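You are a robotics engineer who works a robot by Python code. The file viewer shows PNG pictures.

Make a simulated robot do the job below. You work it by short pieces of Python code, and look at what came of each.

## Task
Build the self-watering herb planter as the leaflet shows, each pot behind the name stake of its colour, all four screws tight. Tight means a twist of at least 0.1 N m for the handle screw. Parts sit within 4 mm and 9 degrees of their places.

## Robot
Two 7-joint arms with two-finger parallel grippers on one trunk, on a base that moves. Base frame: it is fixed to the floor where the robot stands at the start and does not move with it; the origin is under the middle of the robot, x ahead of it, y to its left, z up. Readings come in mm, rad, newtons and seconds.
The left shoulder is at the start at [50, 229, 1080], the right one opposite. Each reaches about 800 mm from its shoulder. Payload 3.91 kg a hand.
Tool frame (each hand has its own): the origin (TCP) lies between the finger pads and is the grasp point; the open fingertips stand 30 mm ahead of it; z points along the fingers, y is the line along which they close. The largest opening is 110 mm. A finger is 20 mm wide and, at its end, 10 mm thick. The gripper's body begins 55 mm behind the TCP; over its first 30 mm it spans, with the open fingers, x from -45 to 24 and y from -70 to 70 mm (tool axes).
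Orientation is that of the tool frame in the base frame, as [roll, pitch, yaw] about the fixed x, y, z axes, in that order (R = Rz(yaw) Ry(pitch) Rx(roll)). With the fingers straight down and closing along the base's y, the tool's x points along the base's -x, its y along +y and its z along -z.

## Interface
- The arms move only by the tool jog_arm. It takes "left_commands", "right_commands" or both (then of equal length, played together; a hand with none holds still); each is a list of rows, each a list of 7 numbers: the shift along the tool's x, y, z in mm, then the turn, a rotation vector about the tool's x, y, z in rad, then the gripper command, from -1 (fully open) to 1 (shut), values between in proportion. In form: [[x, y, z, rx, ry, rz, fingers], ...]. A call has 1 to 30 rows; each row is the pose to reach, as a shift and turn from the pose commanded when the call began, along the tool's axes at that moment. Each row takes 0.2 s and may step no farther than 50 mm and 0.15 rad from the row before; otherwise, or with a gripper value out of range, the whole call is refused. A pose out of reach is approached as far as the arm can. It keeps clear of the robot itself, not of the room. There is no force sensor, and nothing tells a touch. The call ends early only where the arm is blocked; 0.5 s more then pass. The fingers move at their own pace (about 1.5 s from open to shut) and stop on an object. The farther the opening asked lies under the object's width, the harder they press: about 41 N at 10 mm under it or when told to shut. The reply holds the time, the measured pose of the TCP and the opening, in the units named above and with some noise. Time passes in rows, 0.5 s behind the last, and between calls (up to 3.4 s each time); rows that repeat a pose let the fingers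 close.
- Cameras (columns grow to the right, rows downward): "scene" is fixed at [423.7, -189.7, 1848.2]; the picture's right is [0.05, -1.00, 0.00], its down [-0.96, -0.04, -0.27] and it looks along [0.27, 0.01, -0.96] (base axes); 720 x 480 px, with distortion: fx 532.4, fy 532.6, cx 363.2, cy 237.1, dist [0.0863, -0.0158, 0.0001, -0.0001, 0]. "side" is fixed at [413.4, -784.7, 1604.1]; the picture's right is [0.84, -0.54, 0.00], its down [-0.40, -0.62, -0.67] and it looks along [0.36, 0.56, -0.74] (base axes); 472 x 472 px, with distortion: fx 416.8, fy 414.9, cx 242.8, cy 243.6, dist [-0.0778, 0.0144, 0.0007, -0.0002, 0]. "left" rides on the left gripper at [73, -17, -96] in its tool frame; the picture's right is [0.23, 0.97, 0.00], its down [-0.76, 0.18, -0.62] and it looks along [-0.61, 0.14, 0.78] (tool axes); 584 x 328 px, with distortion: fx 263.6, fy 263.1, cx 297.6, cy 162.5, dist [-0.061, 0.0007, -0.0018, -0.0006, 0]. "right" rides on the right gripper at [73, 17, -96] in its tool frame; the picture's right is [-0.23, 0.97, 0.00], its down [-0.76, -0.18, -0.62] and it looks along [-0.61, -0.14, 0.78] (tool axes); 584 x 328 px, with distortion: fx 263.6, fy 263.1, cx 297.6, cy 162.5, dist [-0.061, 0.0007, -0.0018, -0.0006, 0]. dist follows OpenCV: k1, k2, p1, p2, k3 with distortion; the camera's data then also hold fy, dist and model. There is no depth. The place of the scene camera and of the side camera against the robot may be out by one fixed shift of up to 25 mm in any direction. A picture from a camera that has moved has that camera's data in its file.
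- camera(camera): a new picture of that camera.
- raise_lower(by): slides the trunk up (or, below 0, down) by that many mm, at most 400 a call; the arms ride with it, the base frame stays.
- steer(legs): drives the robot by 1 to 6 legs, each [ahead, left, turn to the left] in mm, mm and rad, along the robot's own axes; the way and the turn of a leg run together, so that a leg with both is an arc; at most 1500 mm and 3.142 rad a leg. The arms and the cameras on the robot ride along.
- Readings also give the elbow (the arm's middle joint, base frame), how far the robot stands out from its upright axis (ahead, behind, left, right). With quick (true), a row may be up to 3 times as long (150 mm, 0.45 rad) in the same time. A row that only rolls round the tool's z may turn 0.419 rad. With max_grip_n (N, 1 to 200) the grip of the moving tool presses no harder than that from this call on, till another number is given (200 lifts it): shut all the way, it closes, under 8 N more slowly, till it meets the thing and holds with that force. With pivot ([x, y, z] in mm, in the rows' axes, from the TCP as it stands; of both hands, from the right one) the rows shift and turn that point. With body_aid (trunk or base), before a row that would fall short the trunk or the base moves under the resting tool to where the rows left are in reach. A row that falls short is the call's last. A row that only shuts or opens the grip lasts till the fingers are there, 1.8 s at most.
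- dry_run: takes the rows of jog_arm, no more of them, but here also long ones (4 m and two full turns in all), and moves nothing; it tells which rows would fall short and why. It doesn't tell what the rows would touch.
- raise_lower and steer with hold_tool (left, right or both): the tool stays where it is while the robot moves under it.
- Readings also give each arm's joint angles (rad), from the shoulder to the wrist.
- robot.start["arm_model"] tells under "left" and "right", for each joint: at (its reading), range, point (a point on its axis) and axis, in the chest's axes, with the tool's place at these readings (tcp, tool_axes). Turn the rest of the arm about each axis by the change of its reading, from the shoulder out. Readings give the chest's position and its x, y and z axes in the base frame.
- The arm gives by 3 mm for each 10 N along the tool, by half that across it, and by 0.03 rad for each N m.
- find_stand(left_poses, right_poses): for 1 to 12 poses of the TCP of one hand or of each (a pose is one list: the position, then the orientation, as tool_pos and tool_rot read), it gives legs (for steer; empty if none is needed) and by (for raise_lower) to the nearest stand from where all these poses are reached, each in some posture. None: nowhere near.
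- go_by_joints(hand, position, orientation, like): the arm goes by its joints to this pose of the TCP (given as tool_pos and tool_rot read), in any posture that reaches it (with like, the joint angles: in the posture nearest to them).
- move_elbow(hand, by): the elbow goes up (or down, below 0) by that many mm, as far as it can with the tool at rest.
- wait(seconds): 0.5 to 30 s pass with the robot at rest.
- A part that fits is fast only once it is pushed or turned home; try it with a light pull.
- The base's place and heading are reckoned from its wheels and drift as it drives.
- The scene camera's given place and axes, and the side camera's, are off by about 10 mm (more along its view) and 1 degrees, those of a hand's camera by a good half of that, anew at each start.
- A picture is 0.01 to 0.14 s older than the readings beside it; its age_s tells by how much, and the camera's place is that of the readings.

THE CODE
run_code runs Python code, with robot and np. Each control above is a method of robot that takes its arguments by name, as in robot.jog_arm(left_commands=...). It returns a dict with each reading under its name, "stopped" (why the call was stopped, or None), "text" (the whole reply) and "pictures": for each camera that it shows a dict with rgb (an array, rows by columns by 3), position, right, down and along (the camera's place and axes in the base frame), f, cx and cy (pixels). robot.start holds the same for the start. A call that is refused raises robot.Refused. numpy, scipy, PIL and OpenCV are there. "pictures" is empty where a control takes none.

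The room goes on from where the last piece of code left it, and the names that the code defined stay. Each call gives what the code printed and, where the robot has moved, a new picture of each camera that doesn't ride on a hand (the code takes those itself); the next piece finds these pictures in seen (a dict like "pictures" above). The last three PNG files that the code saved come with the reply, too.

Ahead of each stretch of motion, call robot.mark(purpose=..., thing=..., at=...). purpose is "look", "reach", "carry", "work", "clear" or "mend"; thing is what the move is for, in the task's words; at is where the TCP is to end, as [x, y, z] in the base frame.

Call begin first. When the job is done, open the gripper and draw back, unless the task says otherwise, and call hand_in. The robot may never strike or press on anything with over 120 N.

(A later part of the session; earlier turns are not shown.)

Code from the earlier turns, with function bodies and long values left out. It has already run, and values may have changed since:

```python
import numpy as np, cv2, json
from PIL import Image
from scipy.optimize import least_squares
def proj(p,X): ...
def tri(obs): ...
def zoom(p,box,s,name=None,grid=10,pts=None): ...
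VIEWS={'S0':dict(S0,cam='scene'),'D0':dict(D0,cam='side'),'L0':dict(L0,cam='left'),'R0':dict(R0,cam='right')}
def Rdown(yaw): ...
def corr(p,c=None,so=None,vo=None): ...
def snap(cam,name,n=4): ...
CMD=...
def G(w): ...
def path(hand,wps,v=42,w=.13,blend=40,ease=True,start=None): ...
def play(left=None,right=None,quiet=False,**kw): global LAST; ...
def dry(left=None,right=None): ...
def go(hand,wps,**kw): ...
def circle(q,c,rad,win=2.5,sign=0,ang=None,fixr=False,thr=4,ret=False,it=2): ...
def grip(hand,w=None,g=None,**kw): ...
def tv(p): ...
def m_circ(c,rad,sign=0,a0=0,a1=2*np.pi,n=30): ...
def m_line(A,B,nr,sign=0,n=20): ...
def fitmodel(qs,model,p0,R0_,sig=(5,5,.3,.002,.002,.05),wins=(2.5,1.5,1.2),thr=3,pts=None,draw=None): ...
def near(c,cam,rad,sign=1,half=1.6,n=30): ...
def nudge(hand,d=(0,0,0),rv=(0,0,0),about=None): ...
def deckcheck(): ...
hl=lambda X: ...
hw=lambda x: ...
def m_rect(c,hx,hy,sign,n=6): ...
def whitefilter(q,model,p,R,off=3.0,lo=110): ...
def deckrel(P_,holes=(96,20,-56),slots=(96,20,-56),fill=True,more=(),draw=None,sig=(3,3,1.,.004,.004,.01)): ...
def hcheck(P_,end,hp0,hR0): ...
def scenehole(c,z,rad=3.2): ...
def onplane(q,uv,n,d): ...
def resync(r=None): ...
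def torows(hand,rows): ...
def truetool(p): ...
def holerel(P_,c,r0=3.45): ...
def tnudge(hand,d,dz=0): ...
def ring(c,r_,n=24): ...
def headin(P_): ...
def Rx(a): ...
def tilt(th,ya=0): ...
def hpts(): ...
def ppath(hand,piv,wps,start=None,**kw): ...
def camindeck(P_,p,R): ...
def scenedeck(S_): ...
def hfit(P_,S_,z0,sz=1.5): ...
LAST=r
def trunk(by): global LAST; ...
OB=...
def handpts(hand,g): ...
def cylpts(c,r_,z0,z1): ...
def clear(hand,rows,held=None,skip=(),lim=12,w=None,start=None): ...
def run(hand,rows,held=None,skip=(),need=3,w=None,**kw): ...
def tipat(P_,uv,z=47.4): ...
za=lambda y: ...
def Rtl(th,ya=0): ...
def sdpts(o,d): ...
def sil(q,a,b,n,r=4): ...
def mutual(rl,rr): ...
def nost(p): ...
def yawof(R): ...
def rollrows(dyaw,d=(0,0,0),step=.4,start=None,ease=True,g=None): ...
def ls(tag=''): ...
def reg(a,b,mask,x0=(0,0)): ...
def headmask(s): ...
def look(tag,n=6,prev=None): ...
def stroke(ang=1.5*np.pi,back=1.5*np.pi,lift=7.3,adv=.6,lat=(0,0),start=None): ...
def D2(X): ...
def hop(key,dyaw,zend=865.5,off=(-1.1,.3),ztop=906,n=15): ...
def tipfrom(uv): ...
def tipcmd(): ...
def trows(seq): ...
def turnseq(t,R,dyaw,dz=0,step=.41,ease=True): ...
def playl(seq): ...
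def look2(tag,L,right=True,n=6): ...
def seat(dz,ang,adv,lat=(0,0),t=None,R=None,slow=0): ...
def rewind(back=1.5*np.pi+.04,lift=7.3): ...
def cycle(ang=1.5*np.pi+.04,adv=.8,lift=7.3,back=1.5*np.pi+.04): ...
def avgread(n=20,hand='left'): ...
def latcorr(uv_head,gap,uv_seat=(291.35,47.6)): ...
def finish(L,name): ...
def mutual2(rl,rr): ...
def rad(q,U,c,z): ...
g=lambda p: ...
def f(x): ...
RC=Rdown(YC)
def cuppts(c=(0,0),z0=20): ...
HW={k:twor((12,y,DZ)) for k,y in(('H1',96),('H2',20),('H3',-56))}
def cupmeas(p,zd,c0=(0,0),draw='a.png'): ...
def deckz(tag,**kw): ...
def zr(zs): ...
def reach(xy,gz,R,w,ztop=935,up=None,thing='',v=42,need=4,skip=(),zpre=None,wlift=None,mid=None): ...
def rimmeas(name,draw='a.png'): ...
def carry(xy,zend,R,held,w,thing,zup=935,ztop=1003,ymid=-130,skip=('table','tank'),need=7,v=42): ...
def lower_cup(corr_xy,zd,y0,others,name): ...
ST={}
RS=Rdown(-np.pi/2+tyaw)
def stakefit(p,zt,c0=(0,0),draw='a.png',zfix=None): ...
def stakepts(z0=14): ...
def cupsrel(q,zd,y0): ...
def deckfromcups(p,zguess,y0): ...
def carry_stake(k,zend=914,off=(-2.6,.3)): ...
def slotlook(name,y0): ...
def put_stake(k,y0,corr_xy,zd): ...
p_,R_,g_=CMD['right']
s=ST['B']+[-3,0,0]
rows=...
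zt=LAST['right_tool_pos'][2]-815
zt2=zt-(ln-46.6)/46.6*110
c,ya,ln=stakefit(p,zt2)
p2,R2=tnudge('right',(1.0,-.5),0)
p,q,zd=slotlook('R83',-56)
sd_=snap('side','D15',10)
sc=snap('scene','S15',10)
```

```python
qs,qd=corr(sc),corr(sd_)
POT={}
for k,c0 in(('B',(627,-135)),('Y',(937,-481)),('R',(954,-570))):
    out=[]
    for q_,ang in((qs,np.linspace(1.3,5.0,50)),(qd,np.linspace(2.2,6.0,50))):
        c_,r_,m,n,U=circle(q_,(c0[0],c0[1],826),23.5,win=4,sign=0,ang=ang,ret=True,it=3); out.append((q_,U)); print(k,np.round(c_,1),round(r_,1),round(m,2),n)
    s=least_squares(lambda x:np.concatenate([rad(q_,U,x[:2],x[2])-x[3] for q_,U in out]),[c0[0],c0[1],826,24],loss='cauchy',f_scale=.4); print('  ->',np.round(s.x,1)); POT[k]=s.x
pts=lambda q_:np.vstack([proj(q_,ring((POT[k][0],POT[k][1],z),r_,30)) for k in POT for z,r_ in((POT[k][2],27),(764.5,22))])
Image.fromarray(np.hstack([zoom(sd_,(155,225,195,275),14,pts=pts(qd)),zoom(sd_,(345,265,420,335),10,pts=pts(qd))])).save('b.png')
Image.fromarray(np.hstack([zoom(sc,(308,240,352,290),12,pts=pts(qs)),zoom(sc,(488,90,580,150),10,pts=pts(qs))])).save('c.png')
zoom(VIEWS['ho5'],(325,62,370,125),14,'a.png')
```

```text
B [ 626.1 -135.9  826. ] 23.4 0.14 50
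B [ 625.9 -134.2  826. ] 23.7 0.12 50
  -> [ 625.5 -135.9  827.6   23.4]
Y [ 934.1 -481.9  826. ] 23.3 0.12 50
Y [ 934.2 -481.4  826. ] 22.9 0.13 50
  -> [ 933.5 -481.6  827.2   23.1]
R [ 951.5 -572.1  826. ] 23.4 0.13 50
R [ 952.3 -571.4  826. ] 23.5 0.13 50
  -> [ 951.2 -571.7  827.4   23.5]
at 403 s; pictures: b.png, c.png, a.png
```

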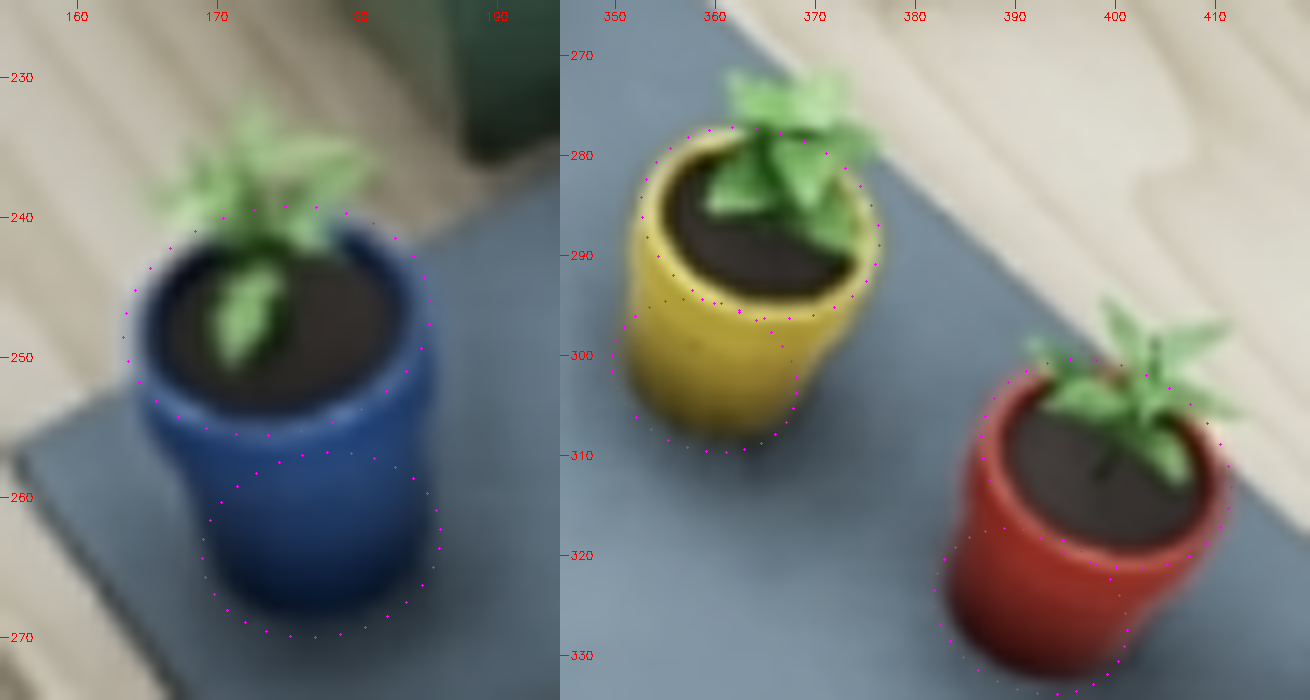

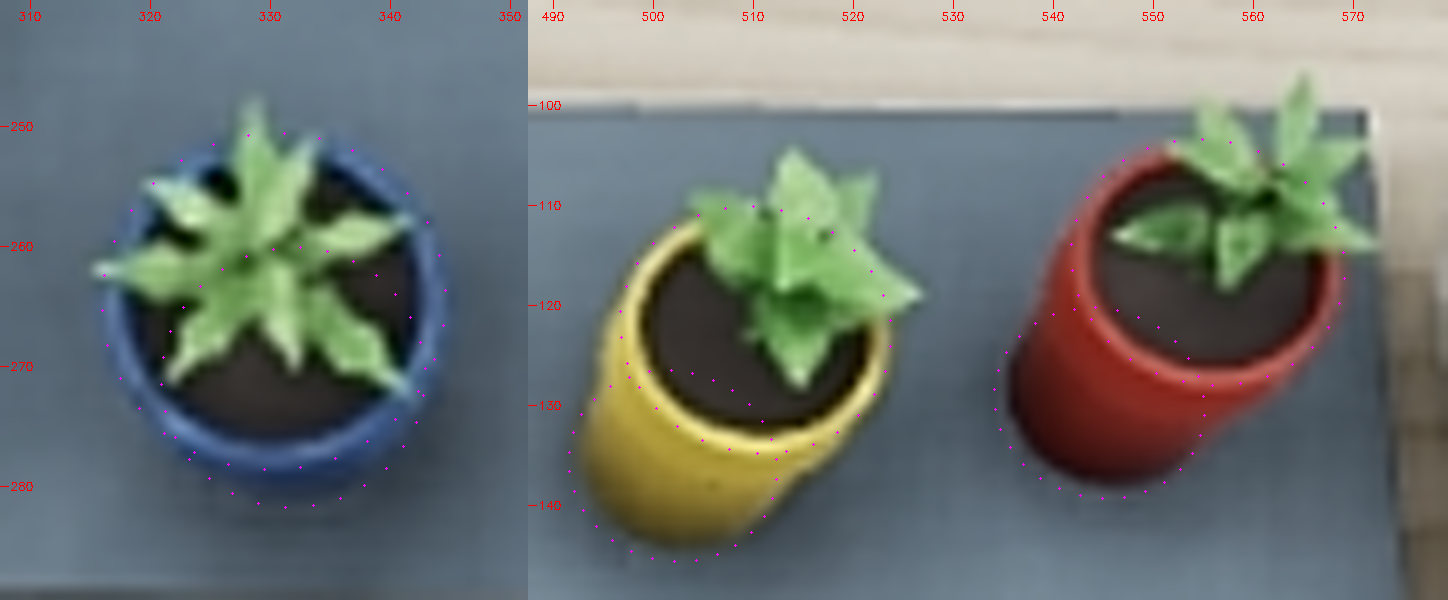

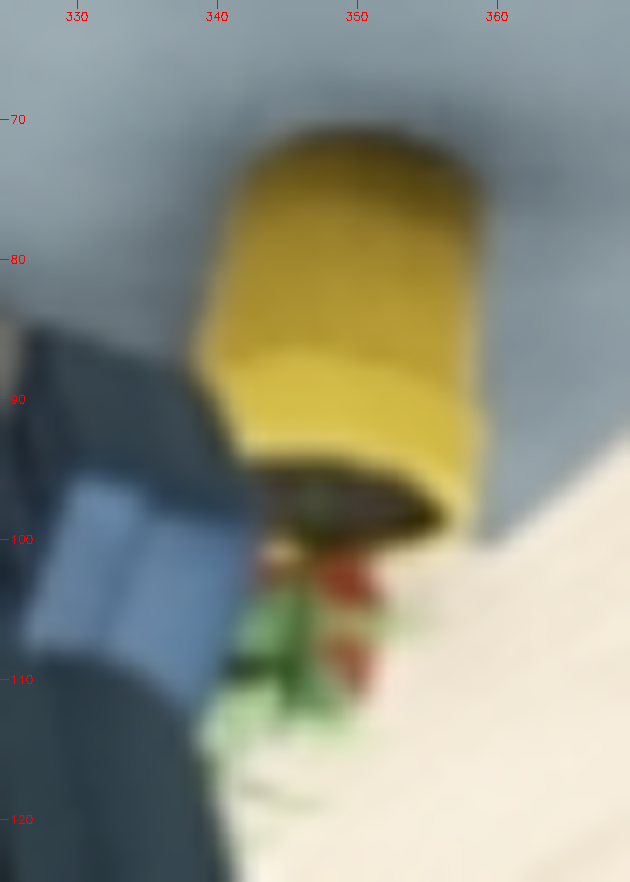

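```python
for nm,a,b in(('R1',(565,97),(411.5,296.5)),('R2',(555,99.5),(399,294.5)),('R3',(572,114),(413,306)),('Y1',(514,104),(371,271)),('Y2',(527,119),(374,290)),('Y3',(504,109),(361.5,271.5)),('B1',(328.6,247.5),(181.5,236)),('B2',(315,262),(172.5,232)),('B3',(342,272),(171,251))):
    print(nm,*tri([(qs,np.array(a,float)),(qd,np.array(b,float))]))
for k in 'BYR': OB['pot'+k]=('c',POT[k][:2],27,828); OB['plant'+k]=('c',POT[k][:2],29,885)
p_,R_,g_=CMD['right']; s=POT['B'][:2]+[-2.6,-.5]
rows=path('right',[([p_[0],p_[1],942],R_,g_),([690,-50,945],Rdown(-1.15),G(78)),([s[0],s[1],932],RC,G(78)),([s[0],s[1],843],RC,G(78))],v=[26,36,36,18],blend=18)
clear('right',rows,lim=20); dry(right=rows)
```

```text
R1 [ 967.95443263 -574.57523353  871.82755663] [array([ 0.1, -0.2]), array([-0.1,  0.1])]
R2 [ 958.67189651 -554.79325969  867.76479125] [array([-0.9,  2.5]), array([ 1.9, -1.2])]
R3 [ 943.17352751 -591.39817497  869.74073946] [array([ 2.1, -4.7]), array([-3.9,  2.2])]
Y1 [ 947.87141375 -476.20667275  871.00097161] [array([-0.3,  1. ]), array([ 0.7, -0.5])]
Y2 [ 930.95321073 -508.39028214  847.65503963] [array([-0.1,  0.2]), array([ 0.2, -0.1])]
Y3 [ 940.95633668 -459.59645636  858.33754018] [array([-0.7,  2.1]), array([ 1.6, -1. ])]
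B1 [ 651.69910138 -132.1649298   850.71658315] [array([-0.1,  0.7]), array([ 0.4, -0.2])]
B2 [ 630.69170022 -109.73398738  852.42306901] [array([ 0.6, -3.5]), array([-2.4,  1.2])]
B3 [ 608.06753932 -159.44313927  847.75057764] [array([-0. ,  0.2]), array([ 0.1, -0.1])]
  clearance right {'tank': (9.2, 0), 'potB': (9.8, 13), 'cupH3': (6.9, 0), 'rimF': (1.7, 0), 'stB': (2.6, 1), 'plantB': (7.8, 9)} rows 15
DRY every row is in reach
at 403 s; pictures: scene, side
```

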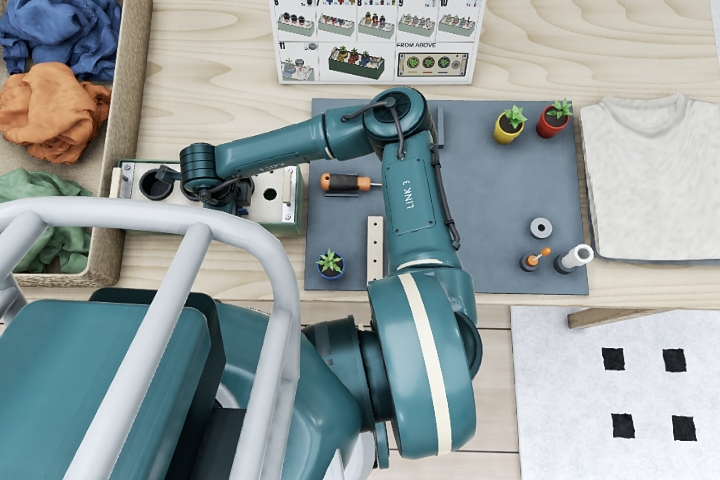

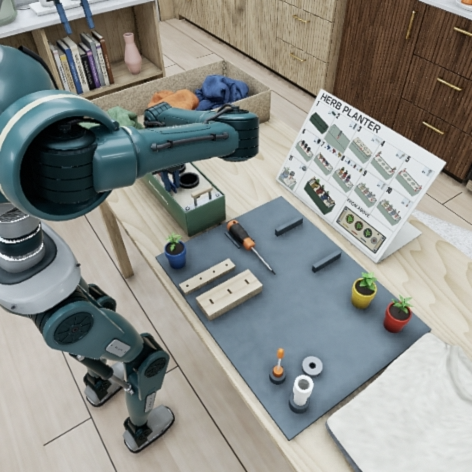

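```python
for k in 'BYR': OB['plant'+k]=('c',POT[k][:2],29,874)
RP=Rdown(-3*np.pi/4)
rows=path('right',[([p_[0],p_[1],942],R_,g_),([690,-50,945],Rdown(-1.95),G(76)),([s[0],s[1],928],RP,G(76)),([s[0],s[1],843],RP,G(76))],v=[26,36,36,18],blend=18)
robot.mark(purpose='reach',thing='blue pot',at=list(map(float,rows[-1][0])))
run('right',rows,need=1.5)
def potmeas(name,c0=(0,0),z0=16,draw='a.png',win=4.5):
    p=snap('right',name,6); q=tv(p)
    ang=np.r_[np.linspace(-1.2,1.3,30)]
    c,r_,m,n,U=circle(q,(c0[0],c0[1],z0),23.4,win=win,ang=np.linspace(0,2*np.pi,80),ret=True,it=3); print('inner',np.round(c,2),round(r_,2),round(m,2),n)
    zoom(p,(170,10,400,210),4.5,draw,pts=proj(q,ring(c,r_,60))); return p,q,c,r_
p,q,c,r_=potmeas('R84')
```

```text
clearance right {'tank': (9.2, 0), 'potB': (9.6, 14), 'cupH3': (6.9, 0), 'rimF': (1.7, 0), 'stB': (2.6, 1), 'plantB': (7.6, 14)} rows 15
right t 406.0 pos [ 624.5 -137.4  844.3] err [ 1.6 -1.   1.3] rot err [ 0.005 -0.005  0.005] open 75.8 q [ 1.14  0.73 -2.    2.2  -2.29  1.24  1.13] elb [ 707. -405. 1146.] chest z 1253.3
inner [ 0.91 -0.64 16.  ] 22.93 0.03 78
at 406 s; pictures: scene, side, a.png
```

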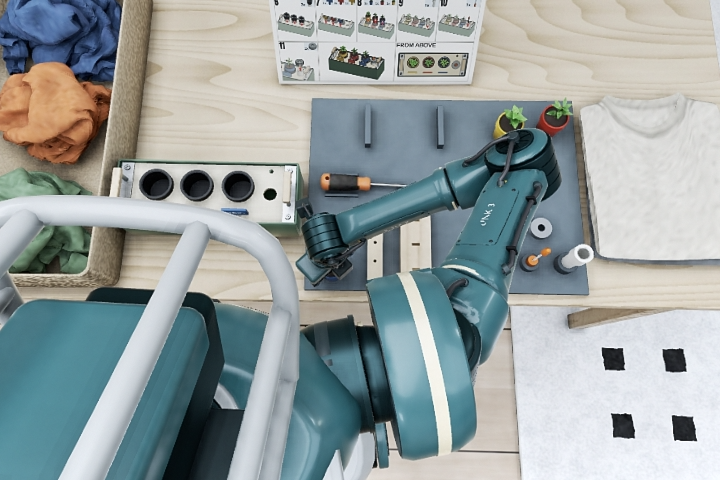

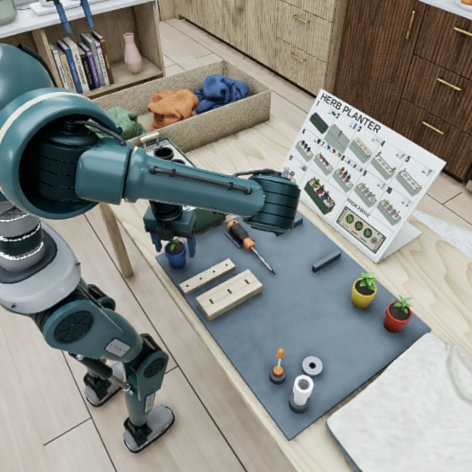

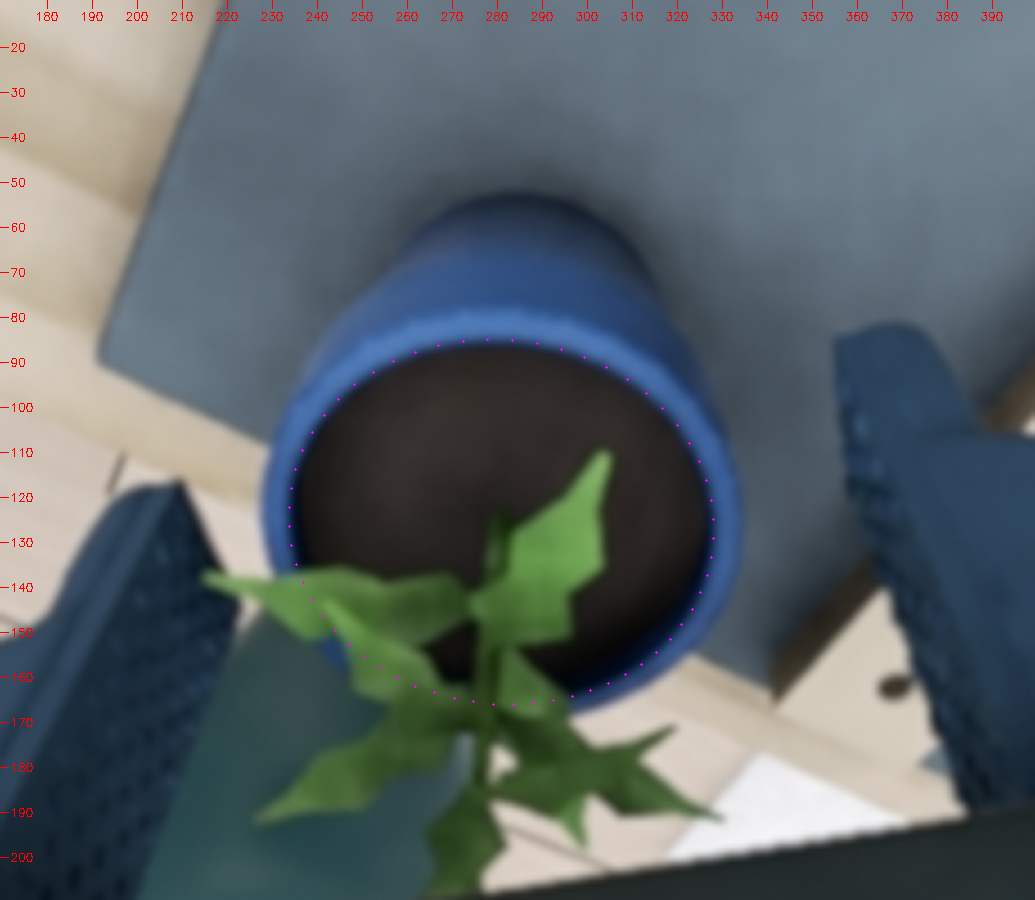

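```python
def potpts(z0=17): return np.vstack([cylpts((0,0),26.5,z0,z0+18),cylpts((0,0),23.5,z0+18,z0+50),cylpts((0,0),21,z0+50,z0+63),[[0,0,z0+63]]])
p2,R2=tnudge('right',(.4,-.7),0)
play(right=[(p2,R2,G(64))],quiet=True); grip('right',g=1.0,max_grip_n=18)
assert 49<LAST['right_opening']<55
p,q,cg,rg=potmeas('R85',win=2.5,draw='b.png')
OB.pop('potB'); OB.pop('plantB')
h=HW['H3']+[-2.2,0,0]; p_,R_,_=CMD['right']
rows=path('right',[([p_[0]+2,p_[1],885],RP),([685,-120,988],RP),([h[0],h[1],988],RP),([h[0],h[1],945],RP)],v=[24,36,36,18],blend=28)
robot.mark(purpose='carry',thing='blue pot',at=list(map(float,rows[-1][0])))
run('right',rows,held=potpts(),w=53,skip=('table',),need=4)
def potover(name,draw='a.png'):
    p=snap('right',name,8); q=tv(p); zc=LAST['right_tool_pos'][2]-859.3
    c,r_,m,n=circle(q,(0.5,0,16),22.9,win=2.5,ang=np.linspace(0,2*np.pi,80)); print('pot inner',np.round(c,2),round(r_,2),round(m,2),n)
    co,ro,m,n,U=circle(q,(0,0,zc+13),29.9,win=4,sign=1,ang=np.linspace(-.9,1.3,40),ret=True,it=3); print('cup collar foot',np.round(co,2),round(ro,2),round(m,2),n)
    cf,rf,m,n=circle(q,co,29.9,win=2,sign=1,ang=np.linspace(-.9,1.3,40),fixr=True); print('  fixed r',np.round(cf,2))
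    zoom(g(p),(190,10,380,140),5.5,draw,pts=np.vstack([U,proj(q,ring((cf[0],cf[1],zc),24.2,50))])); return p,q,c,cf
p,q,c,cf=potover('R86')
```

```text
right t 407.7 pos [ 624.5 -137.4  844.3] err [ 1.8 -1.7  1.3] rot err [ 0.002 -0.005 -0.007] open 52.2 q [ 1.14  0.73 -1.99  2.2  -2.3   1.24  1.14] elb [ 704. -404. 1145.] chest z 1253.2
inner [ 0.91  0.19 16.  ] 22.95 0.04 77
  clearance right {'cupH3': (5.5, 13)} rows 14
right t 410.9 pos [763.9  46.  945.4] err [ 1.3 -1.2  0.4] rot err [ 0.    -0.005 -0.003] open 52.2 q [ 1.39  0.23 -1.72  1.55 -1.75  1.38  0.82] elb [ 754. -249. 1194.] chest z 1253.4
pot inner [ 0.9  0.2 16. ] 22.95 0.05 75
cup collar foot [-1.52 -2.14 99.1 ] 29.62 0.05 40
  fixed r [-1.84 -2.2  99.1 ]
at 411 s; pictures: scene, side, b.png, a.png
```

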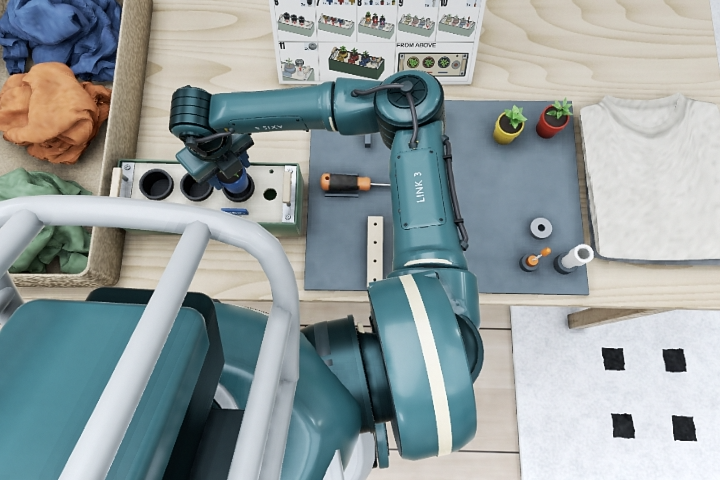

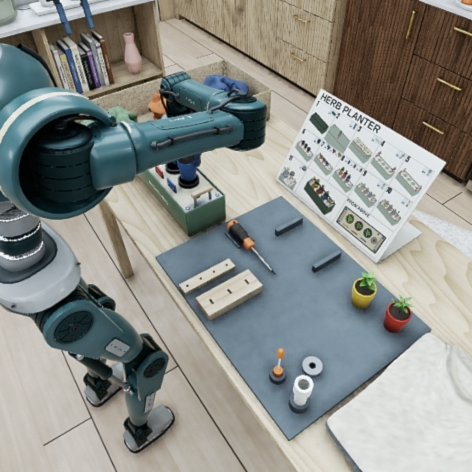

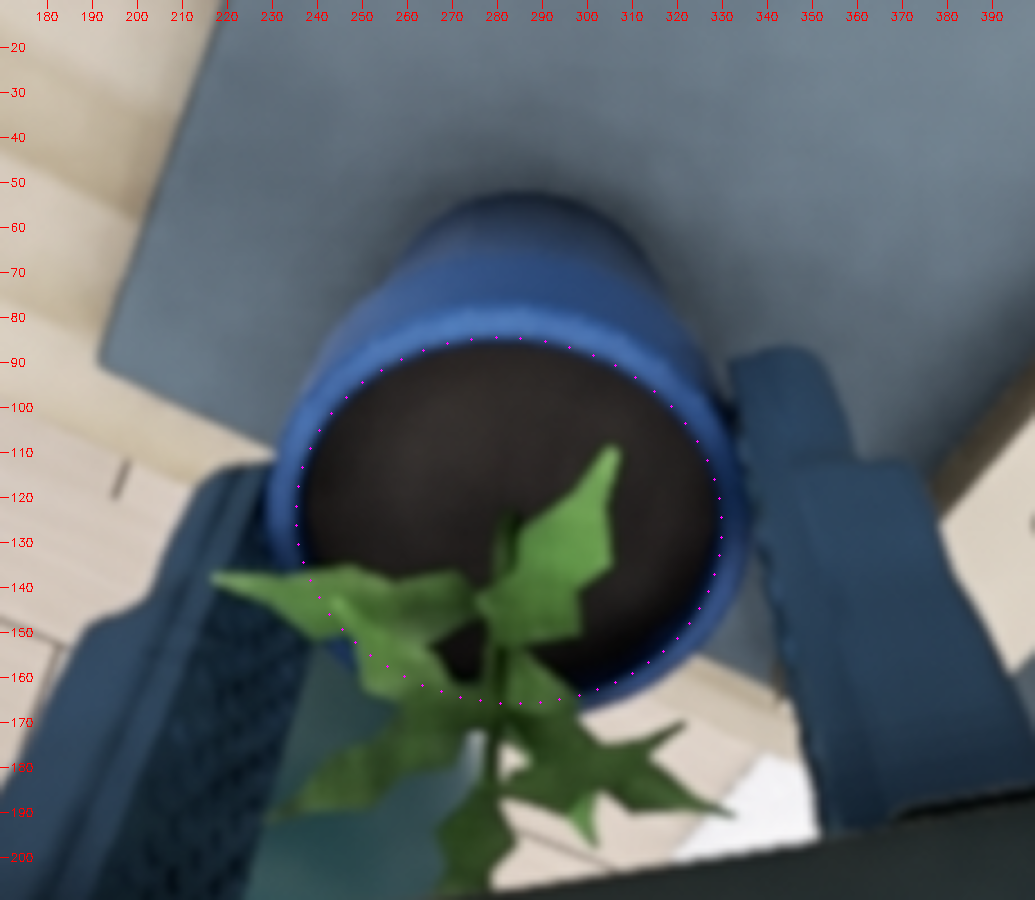

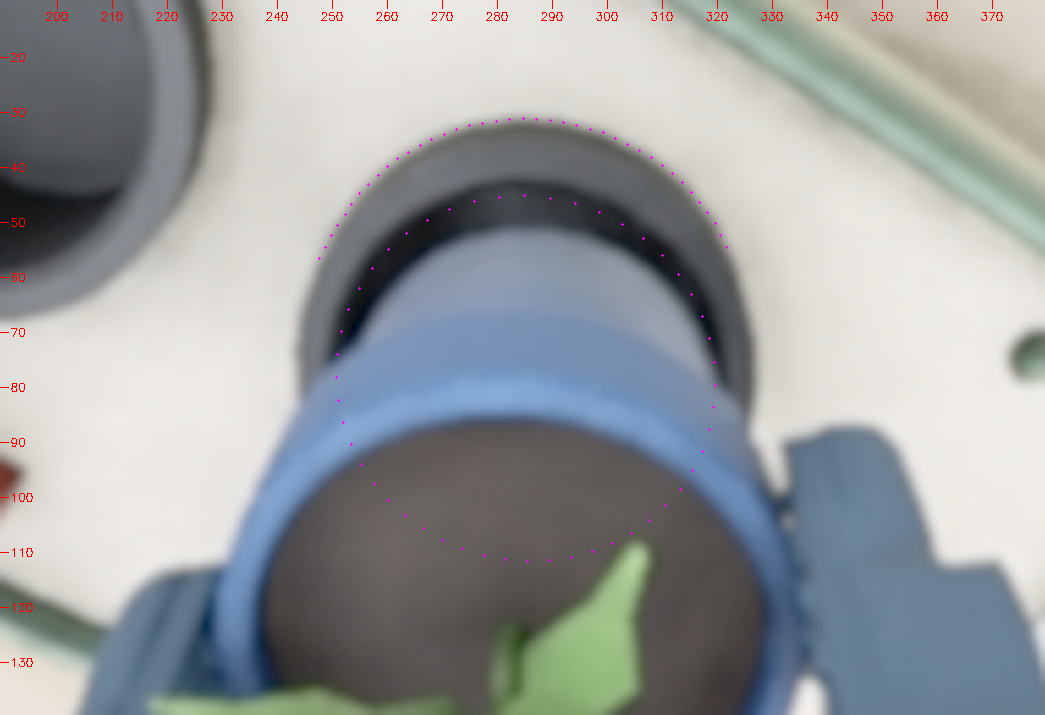

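```python
p2,R2=tnudge('right',(-2.1,-2.2),-5)
robot.mark(purpose='carry',thing='blue pot',at=[float(p2[0]),float(p2[1]),898.])
go('right',[(p2,R2),([p2[0],p2[1],898.5],R2)],v=[6,10],blend=2)
def potin(name):
    p=snap('right',name,8); q=tv(p); zc=LAST['right_tool_pos'][2]-859.3
    c,r_,m,n=circle(q,(0.5,0,16),22.9,win=2.5,ang=np.linspace(0,2*np.pi,80)); print('pot inner',np.round(c,2),round(r_,2),round(m,2),n)
    co,ro,m,n,U=circle(q,(0,0,zc+13),29.9,win=4,sign=1,ang=np.linspace(-.7,1.1,40),ret=True,it=3); print('cup collar foot',np.round(co,2),round(ro,2),round(m,2),n)
    zoom(g(p),(190,10,380,140),5.5,'a.png',pts=U); return p
p=potin('R87'); s=snap('side','D16',8); zoom(s,(160,150,215,205),14,'c.png')
```

```text
right t 412.8 pos [761.9  48.  899.7] err [2.3 0.8 1.2] rot err [ 0.002 -0.007 -0.004] open 52.2 q [ 1.31  0.21 -1.77  1.49 -1.82  1.31  0.81] elb [ 745. -245. 1172.] chest z 1253.4
pot inner [ 0.88  0.18 16.  ] 22.96 0.05 77
cup collar foot [ 0.28  0.23 53.4 ] 29.76 0.03 40
at 413 s; pictures: scene, side, a.png, c.png
```

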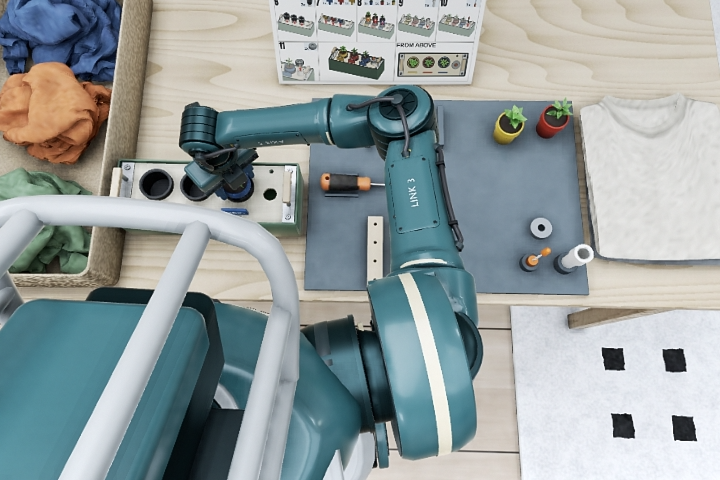

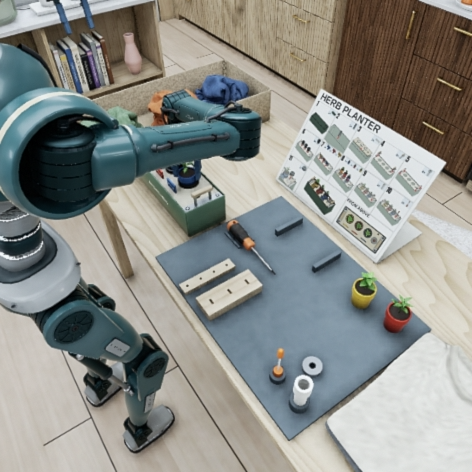

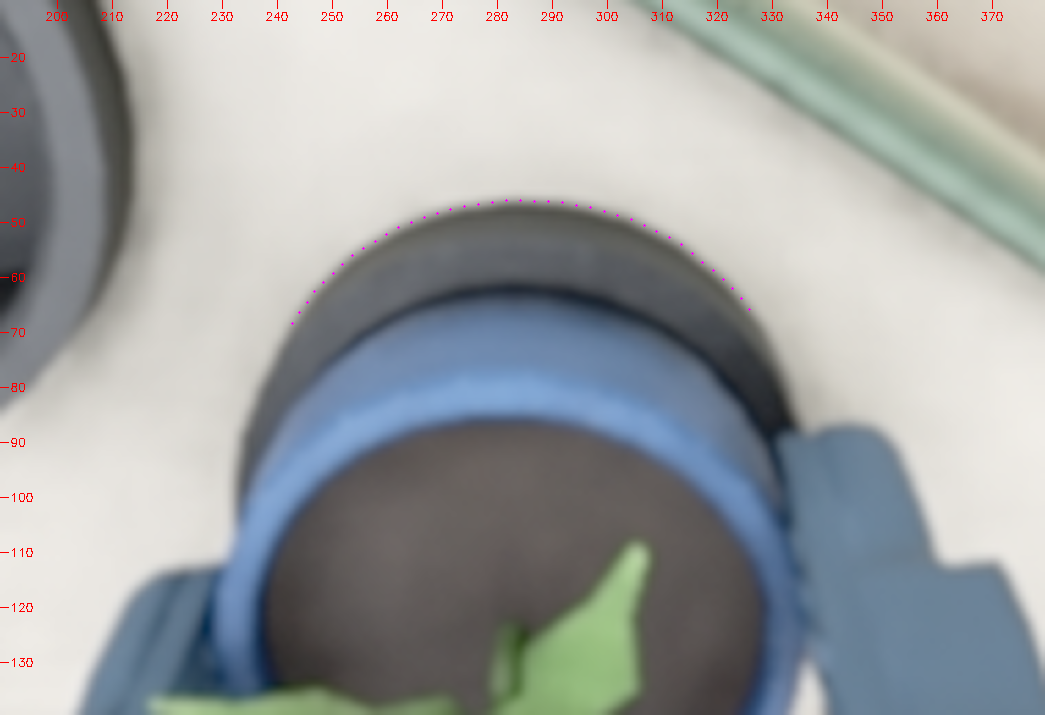

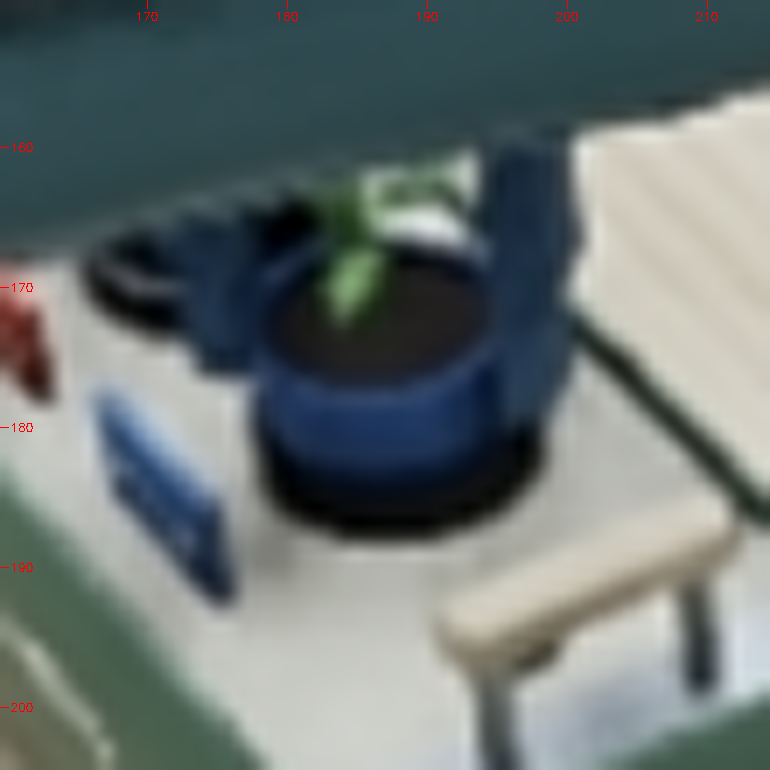

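```python
p_,R_,_=CMD['right']; P0=p_*[1,1,0]
play(right=zr([896,893.5])); p=potin('R88')
```

```text
right t 413.4 pos [762.3  47.  895.3] err [ 2.7 -0.2  1.8] rot err [ 0.002 -0.007 -0.004] open 52.2 q [ 1.31  0.2  -1.77  1.48 -1.82  1.3   0.8 ] elb [ 744. -241. 1170.] chest z 1253.5
pot inner [ 0.89  0.2  16.  ] 22.95 0.04 76
cup collar foot [ 0.75  0.36 49.  ] 29.38 0.03 40
at 413 s; pictures: scene, side, a.png
```

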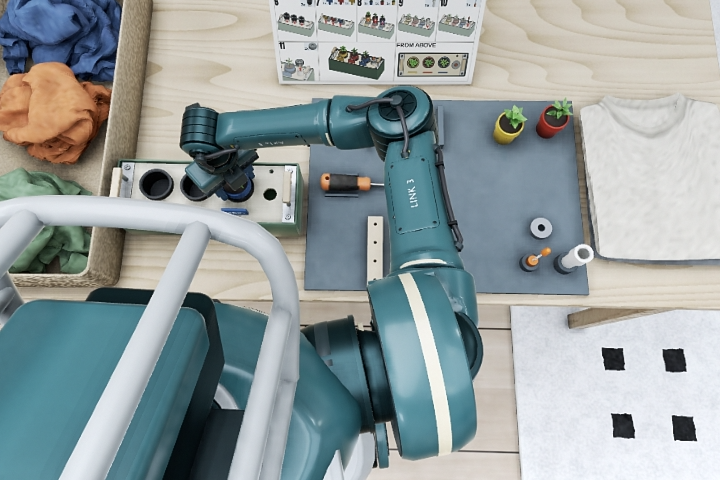

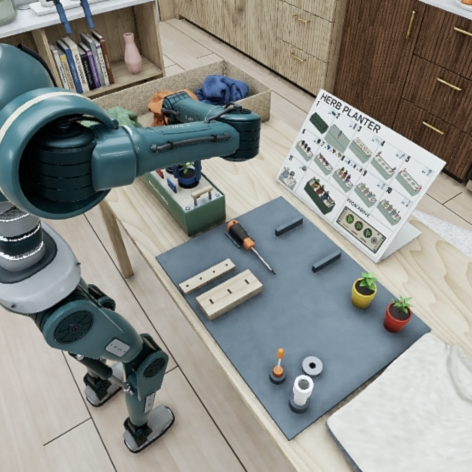

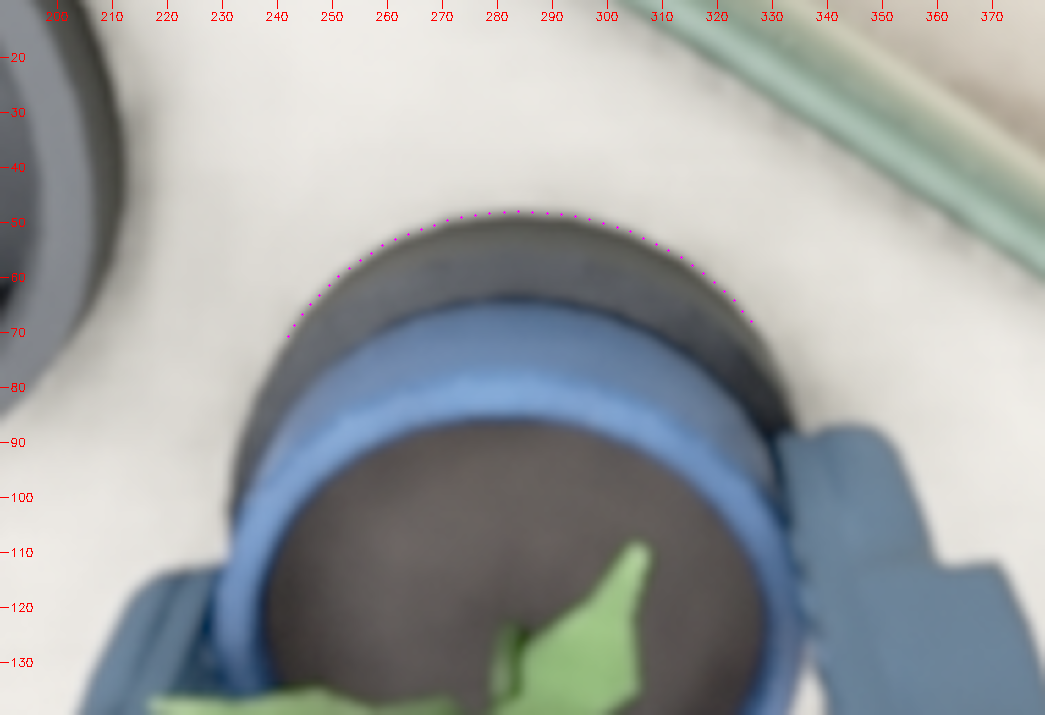

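```python
play(right=zr([890])); p=potin('R89')
mcup=np.zeros((328,584),bool); mcup[5:70,190:225]=1; mcup[0:50,310:380]=1; mcup[42:54,262:308]=1
print(reg(VIEWS['R87'],VIEWS['R88'],mcup),reg(VIEWS['R88'],VIEWS['R89'],mcup))
```

```text
right t 413.9 pos [762.3  47.1 895.3] err [ 2.7 -0.1  5.3] rot err [ 0.001 -0.007 -0.004] open 52.2 q [ 1.31  0.2  -1.77  1.47 -1.82  1.3   0.8 ] elb [ 744. -241. 1170.] chest z 1254.8
pot inner [ 0.89  0.21 16.  ] 22.95 0.04 74
cup collar foot [ 0.64  0.39 49.  ] 29.43 0.04 40
[0. 0.] [0. 0.]
at 414 s; pictures: scene, side, a.png
```

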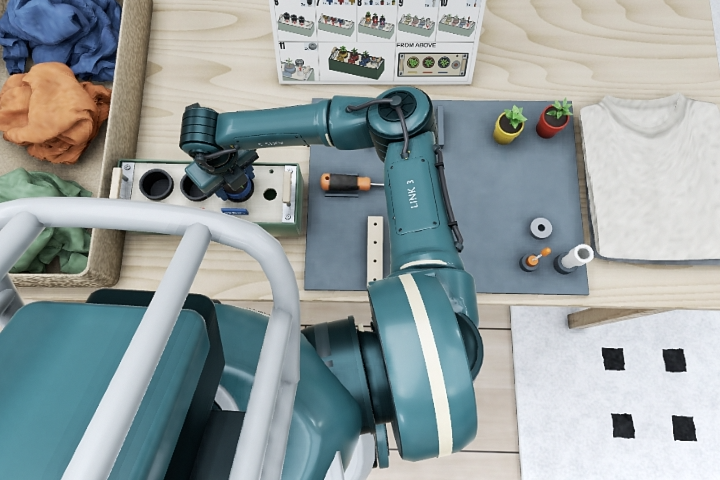

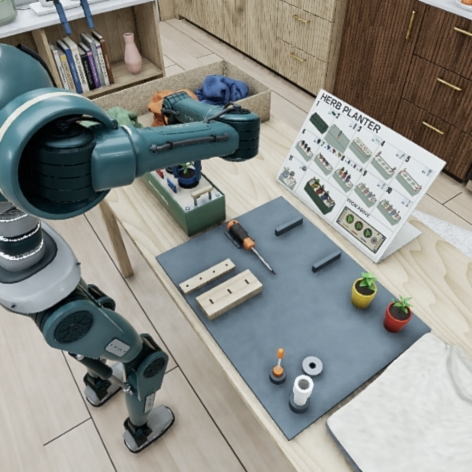

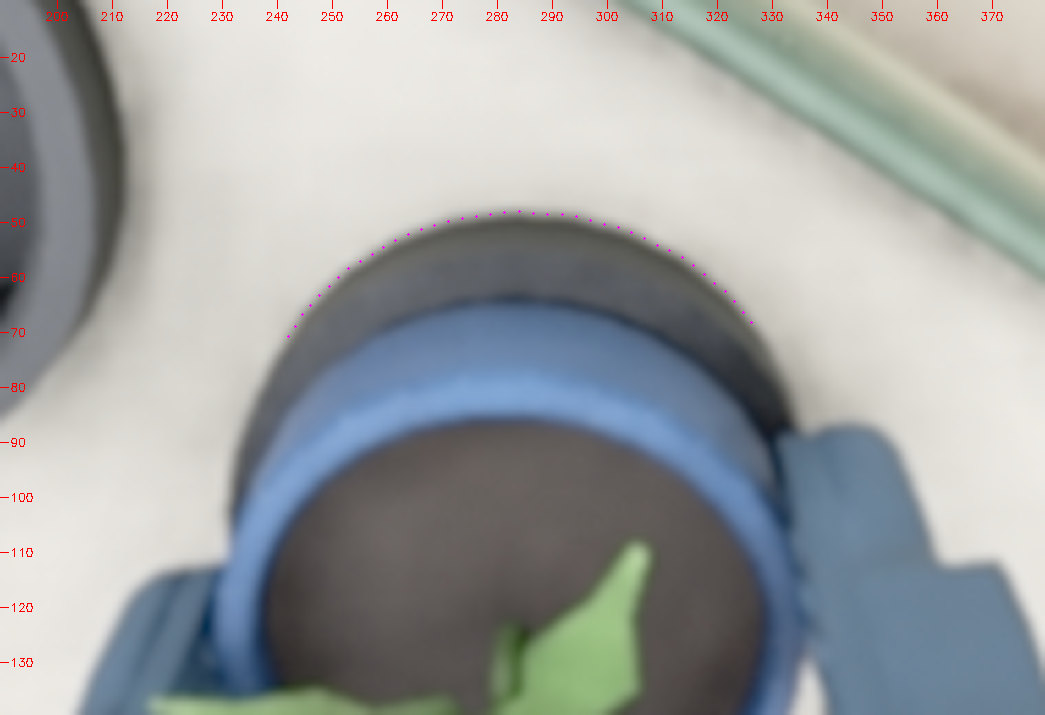

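```python
robot.mark(purpose='clear',thing='blue pot',at=list(map(float,P0+[0,0,894])))
play(right=[(P0+[0,0,894],R_,1.),(P0+[0,0,894],R_,G(70))],quiet=True)
OB['potB']=('c',HW['H3'][:2],26.5,879); OB['plantB']=('c',HW['H3'][:2],29,925)
p=snap('right','R90',6); c,r_,m,n=circle(tv(p),(0.5,0,16),22.9,win=2.5,ang=np.linspace(0,2*np.pi,80)); print('released',np.round(c,2),round(r_,2))
s=POT['Y'][:2]+[-2.6,0]
reach(s,843,RP,74,ztop=982,thing='yellow pot',zpre=930,need=3,v=45)
p,q,c,r_=potmeas('R91')
```

```text
released [ 1.33  0.06 16.  ] 23.27
  clearance right {'potY': (8.2, 19), 'cupH3': (7.8, 0), 'stB': (6.8, 0), 'plantY': (6.2, 17), 'potB': (5.0, 0), 'plantB': (2.5, 1)} rows 21
Traceback (most recent call last):
  File "code180", line 6, in <module>
    reach(s,843,RP,74,ztop=982,thing='yellow pot',zpre=930,need=3,v=45)
    ~~~~~^^^^^^^^^^^^^^^^^^^^^^^^^^^^^^^^^^^^^^^^^^^^^^^^^^^^^^^^^^^^^^
  File "code149", line 7, in reach
    return run('right',rows,need=need,skip=skip)
  File "code81", line 34, in run
    c=clear(hand,rows,held,skip,w=w); assert c>=need,'too close'
                                             ^^^^^^^
AssertionError: too close
at 415 s; pictures: scene, side
```

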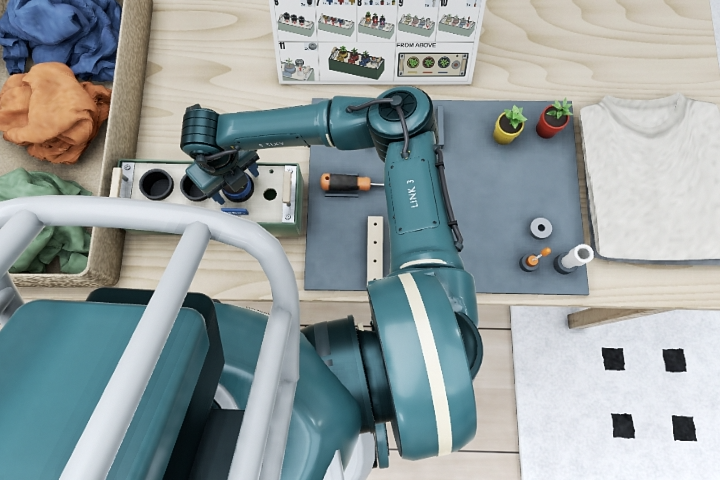

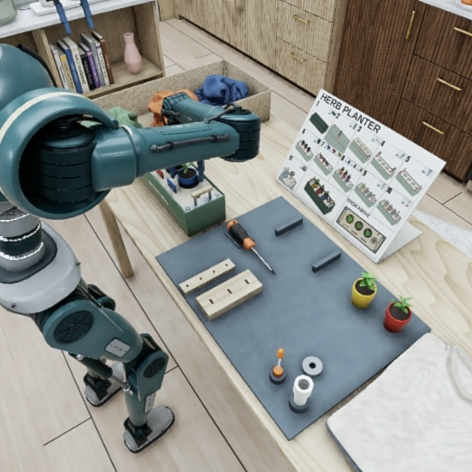

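```python
reach(s,843,RP,74,ztop=985,thing='yellow pot',zpre=930,need=2,v=45)
p,q,c,r_=potmeas('R91')
```

```text
clearance right {'potY': (8.2, 20), 'cupH3': (7.6, 0), 'stB': (6.8, 0), 'plantY': (5.4, 17), 'potB': (5.0, 0), 'plantB': (2.5, 1)} rows 22
right t 419.3 pos [ 933.5 -482.8  843.9] err [ 2.6 -1.2  0.9] rot err [0.005 0.    0.003] open 74.4 q [ 1.15  1.   -1.7   0.83 -1.39  1.06 -0.75] elb [ 672. -475. 1176.] chest z 1255.1
inner [ 1.03 -1.83 16.  ] 22.86 0.05 75
at 419 s; pictures: scene, side, a.png
```

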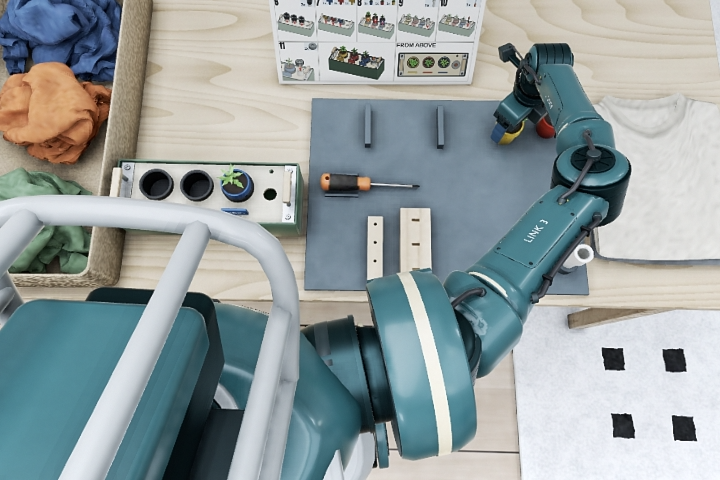

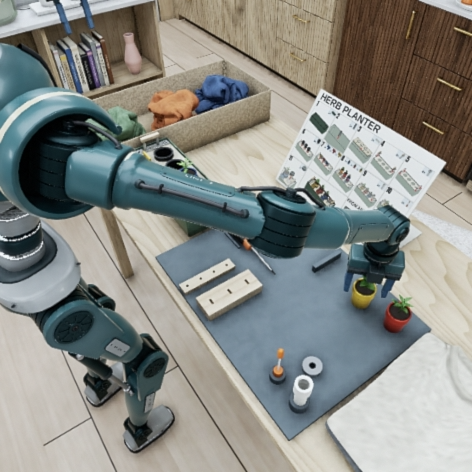

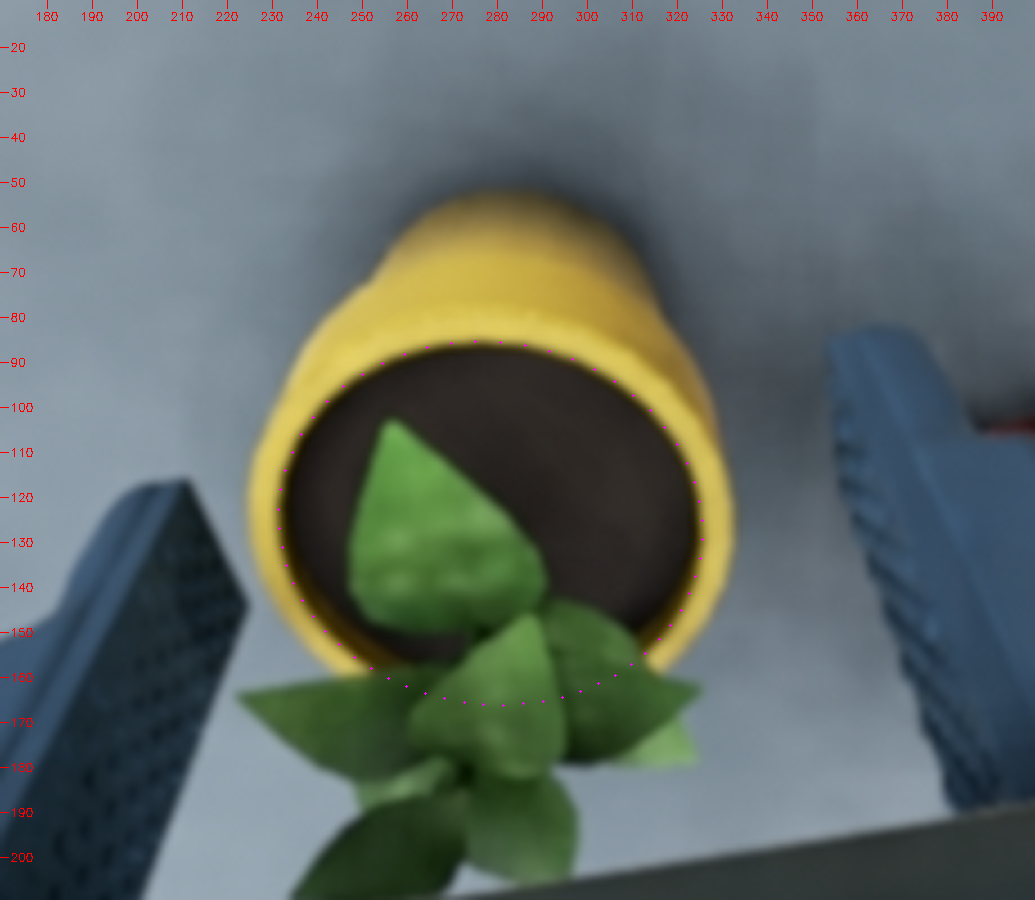

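```python
p2,R2=tnudge('right',(.1,-1.9),0)
play(right=[(p2,R2,G(64))],quiet=True); grip('right',g=1.0,max_grip_n=18)
assert 49<LAST['right_opening']<55
OB.pop('potY'); OB.pop('plantY')
h=HW['H1']+[-2.8,.3,0]
carry(h[:2],945,RP,potpts(),53,'yellow pot',zup=905,ztop=1021,ymid=-60,skip=('table',),need=4,v=44)
p,q,c,cf=potover('R92')
```

```text
right t 421.2 pos [ 932.3 -481.1  844.3] err [ 2.7 -0.9  1.3] rot err [-0.001  0.002  0.004] open 52.4 q [ 1.16  1.01 -1.71  0.85 -1.4   1.06 -0.73] elb [ 668. -474. 1179.] chest z 1255.2
  clearance right {'cupH1': (5.5, 22)} rows 23
right t 426.1 pos [760.1 198.  944.9] err [ 2.4 -1.4 -0.1] rot err [0.003 0.    0.003] open 52.4 q [ 1.37 -0.33 -1.72  0.8  -1.65  1.38  0.61] elb [ 691.  -87. 1195.] chest z 1253.9
pot inner [ 1.93  0.29 16.  ] 22.67 0.05 74
cup collar foot [-0.73 -0.53 98.6 ] 29.57 0.04 40
  fixed r [-1.11 -0.61 98.6 ]
at 426 s; pictures: scene, side, a.png
```

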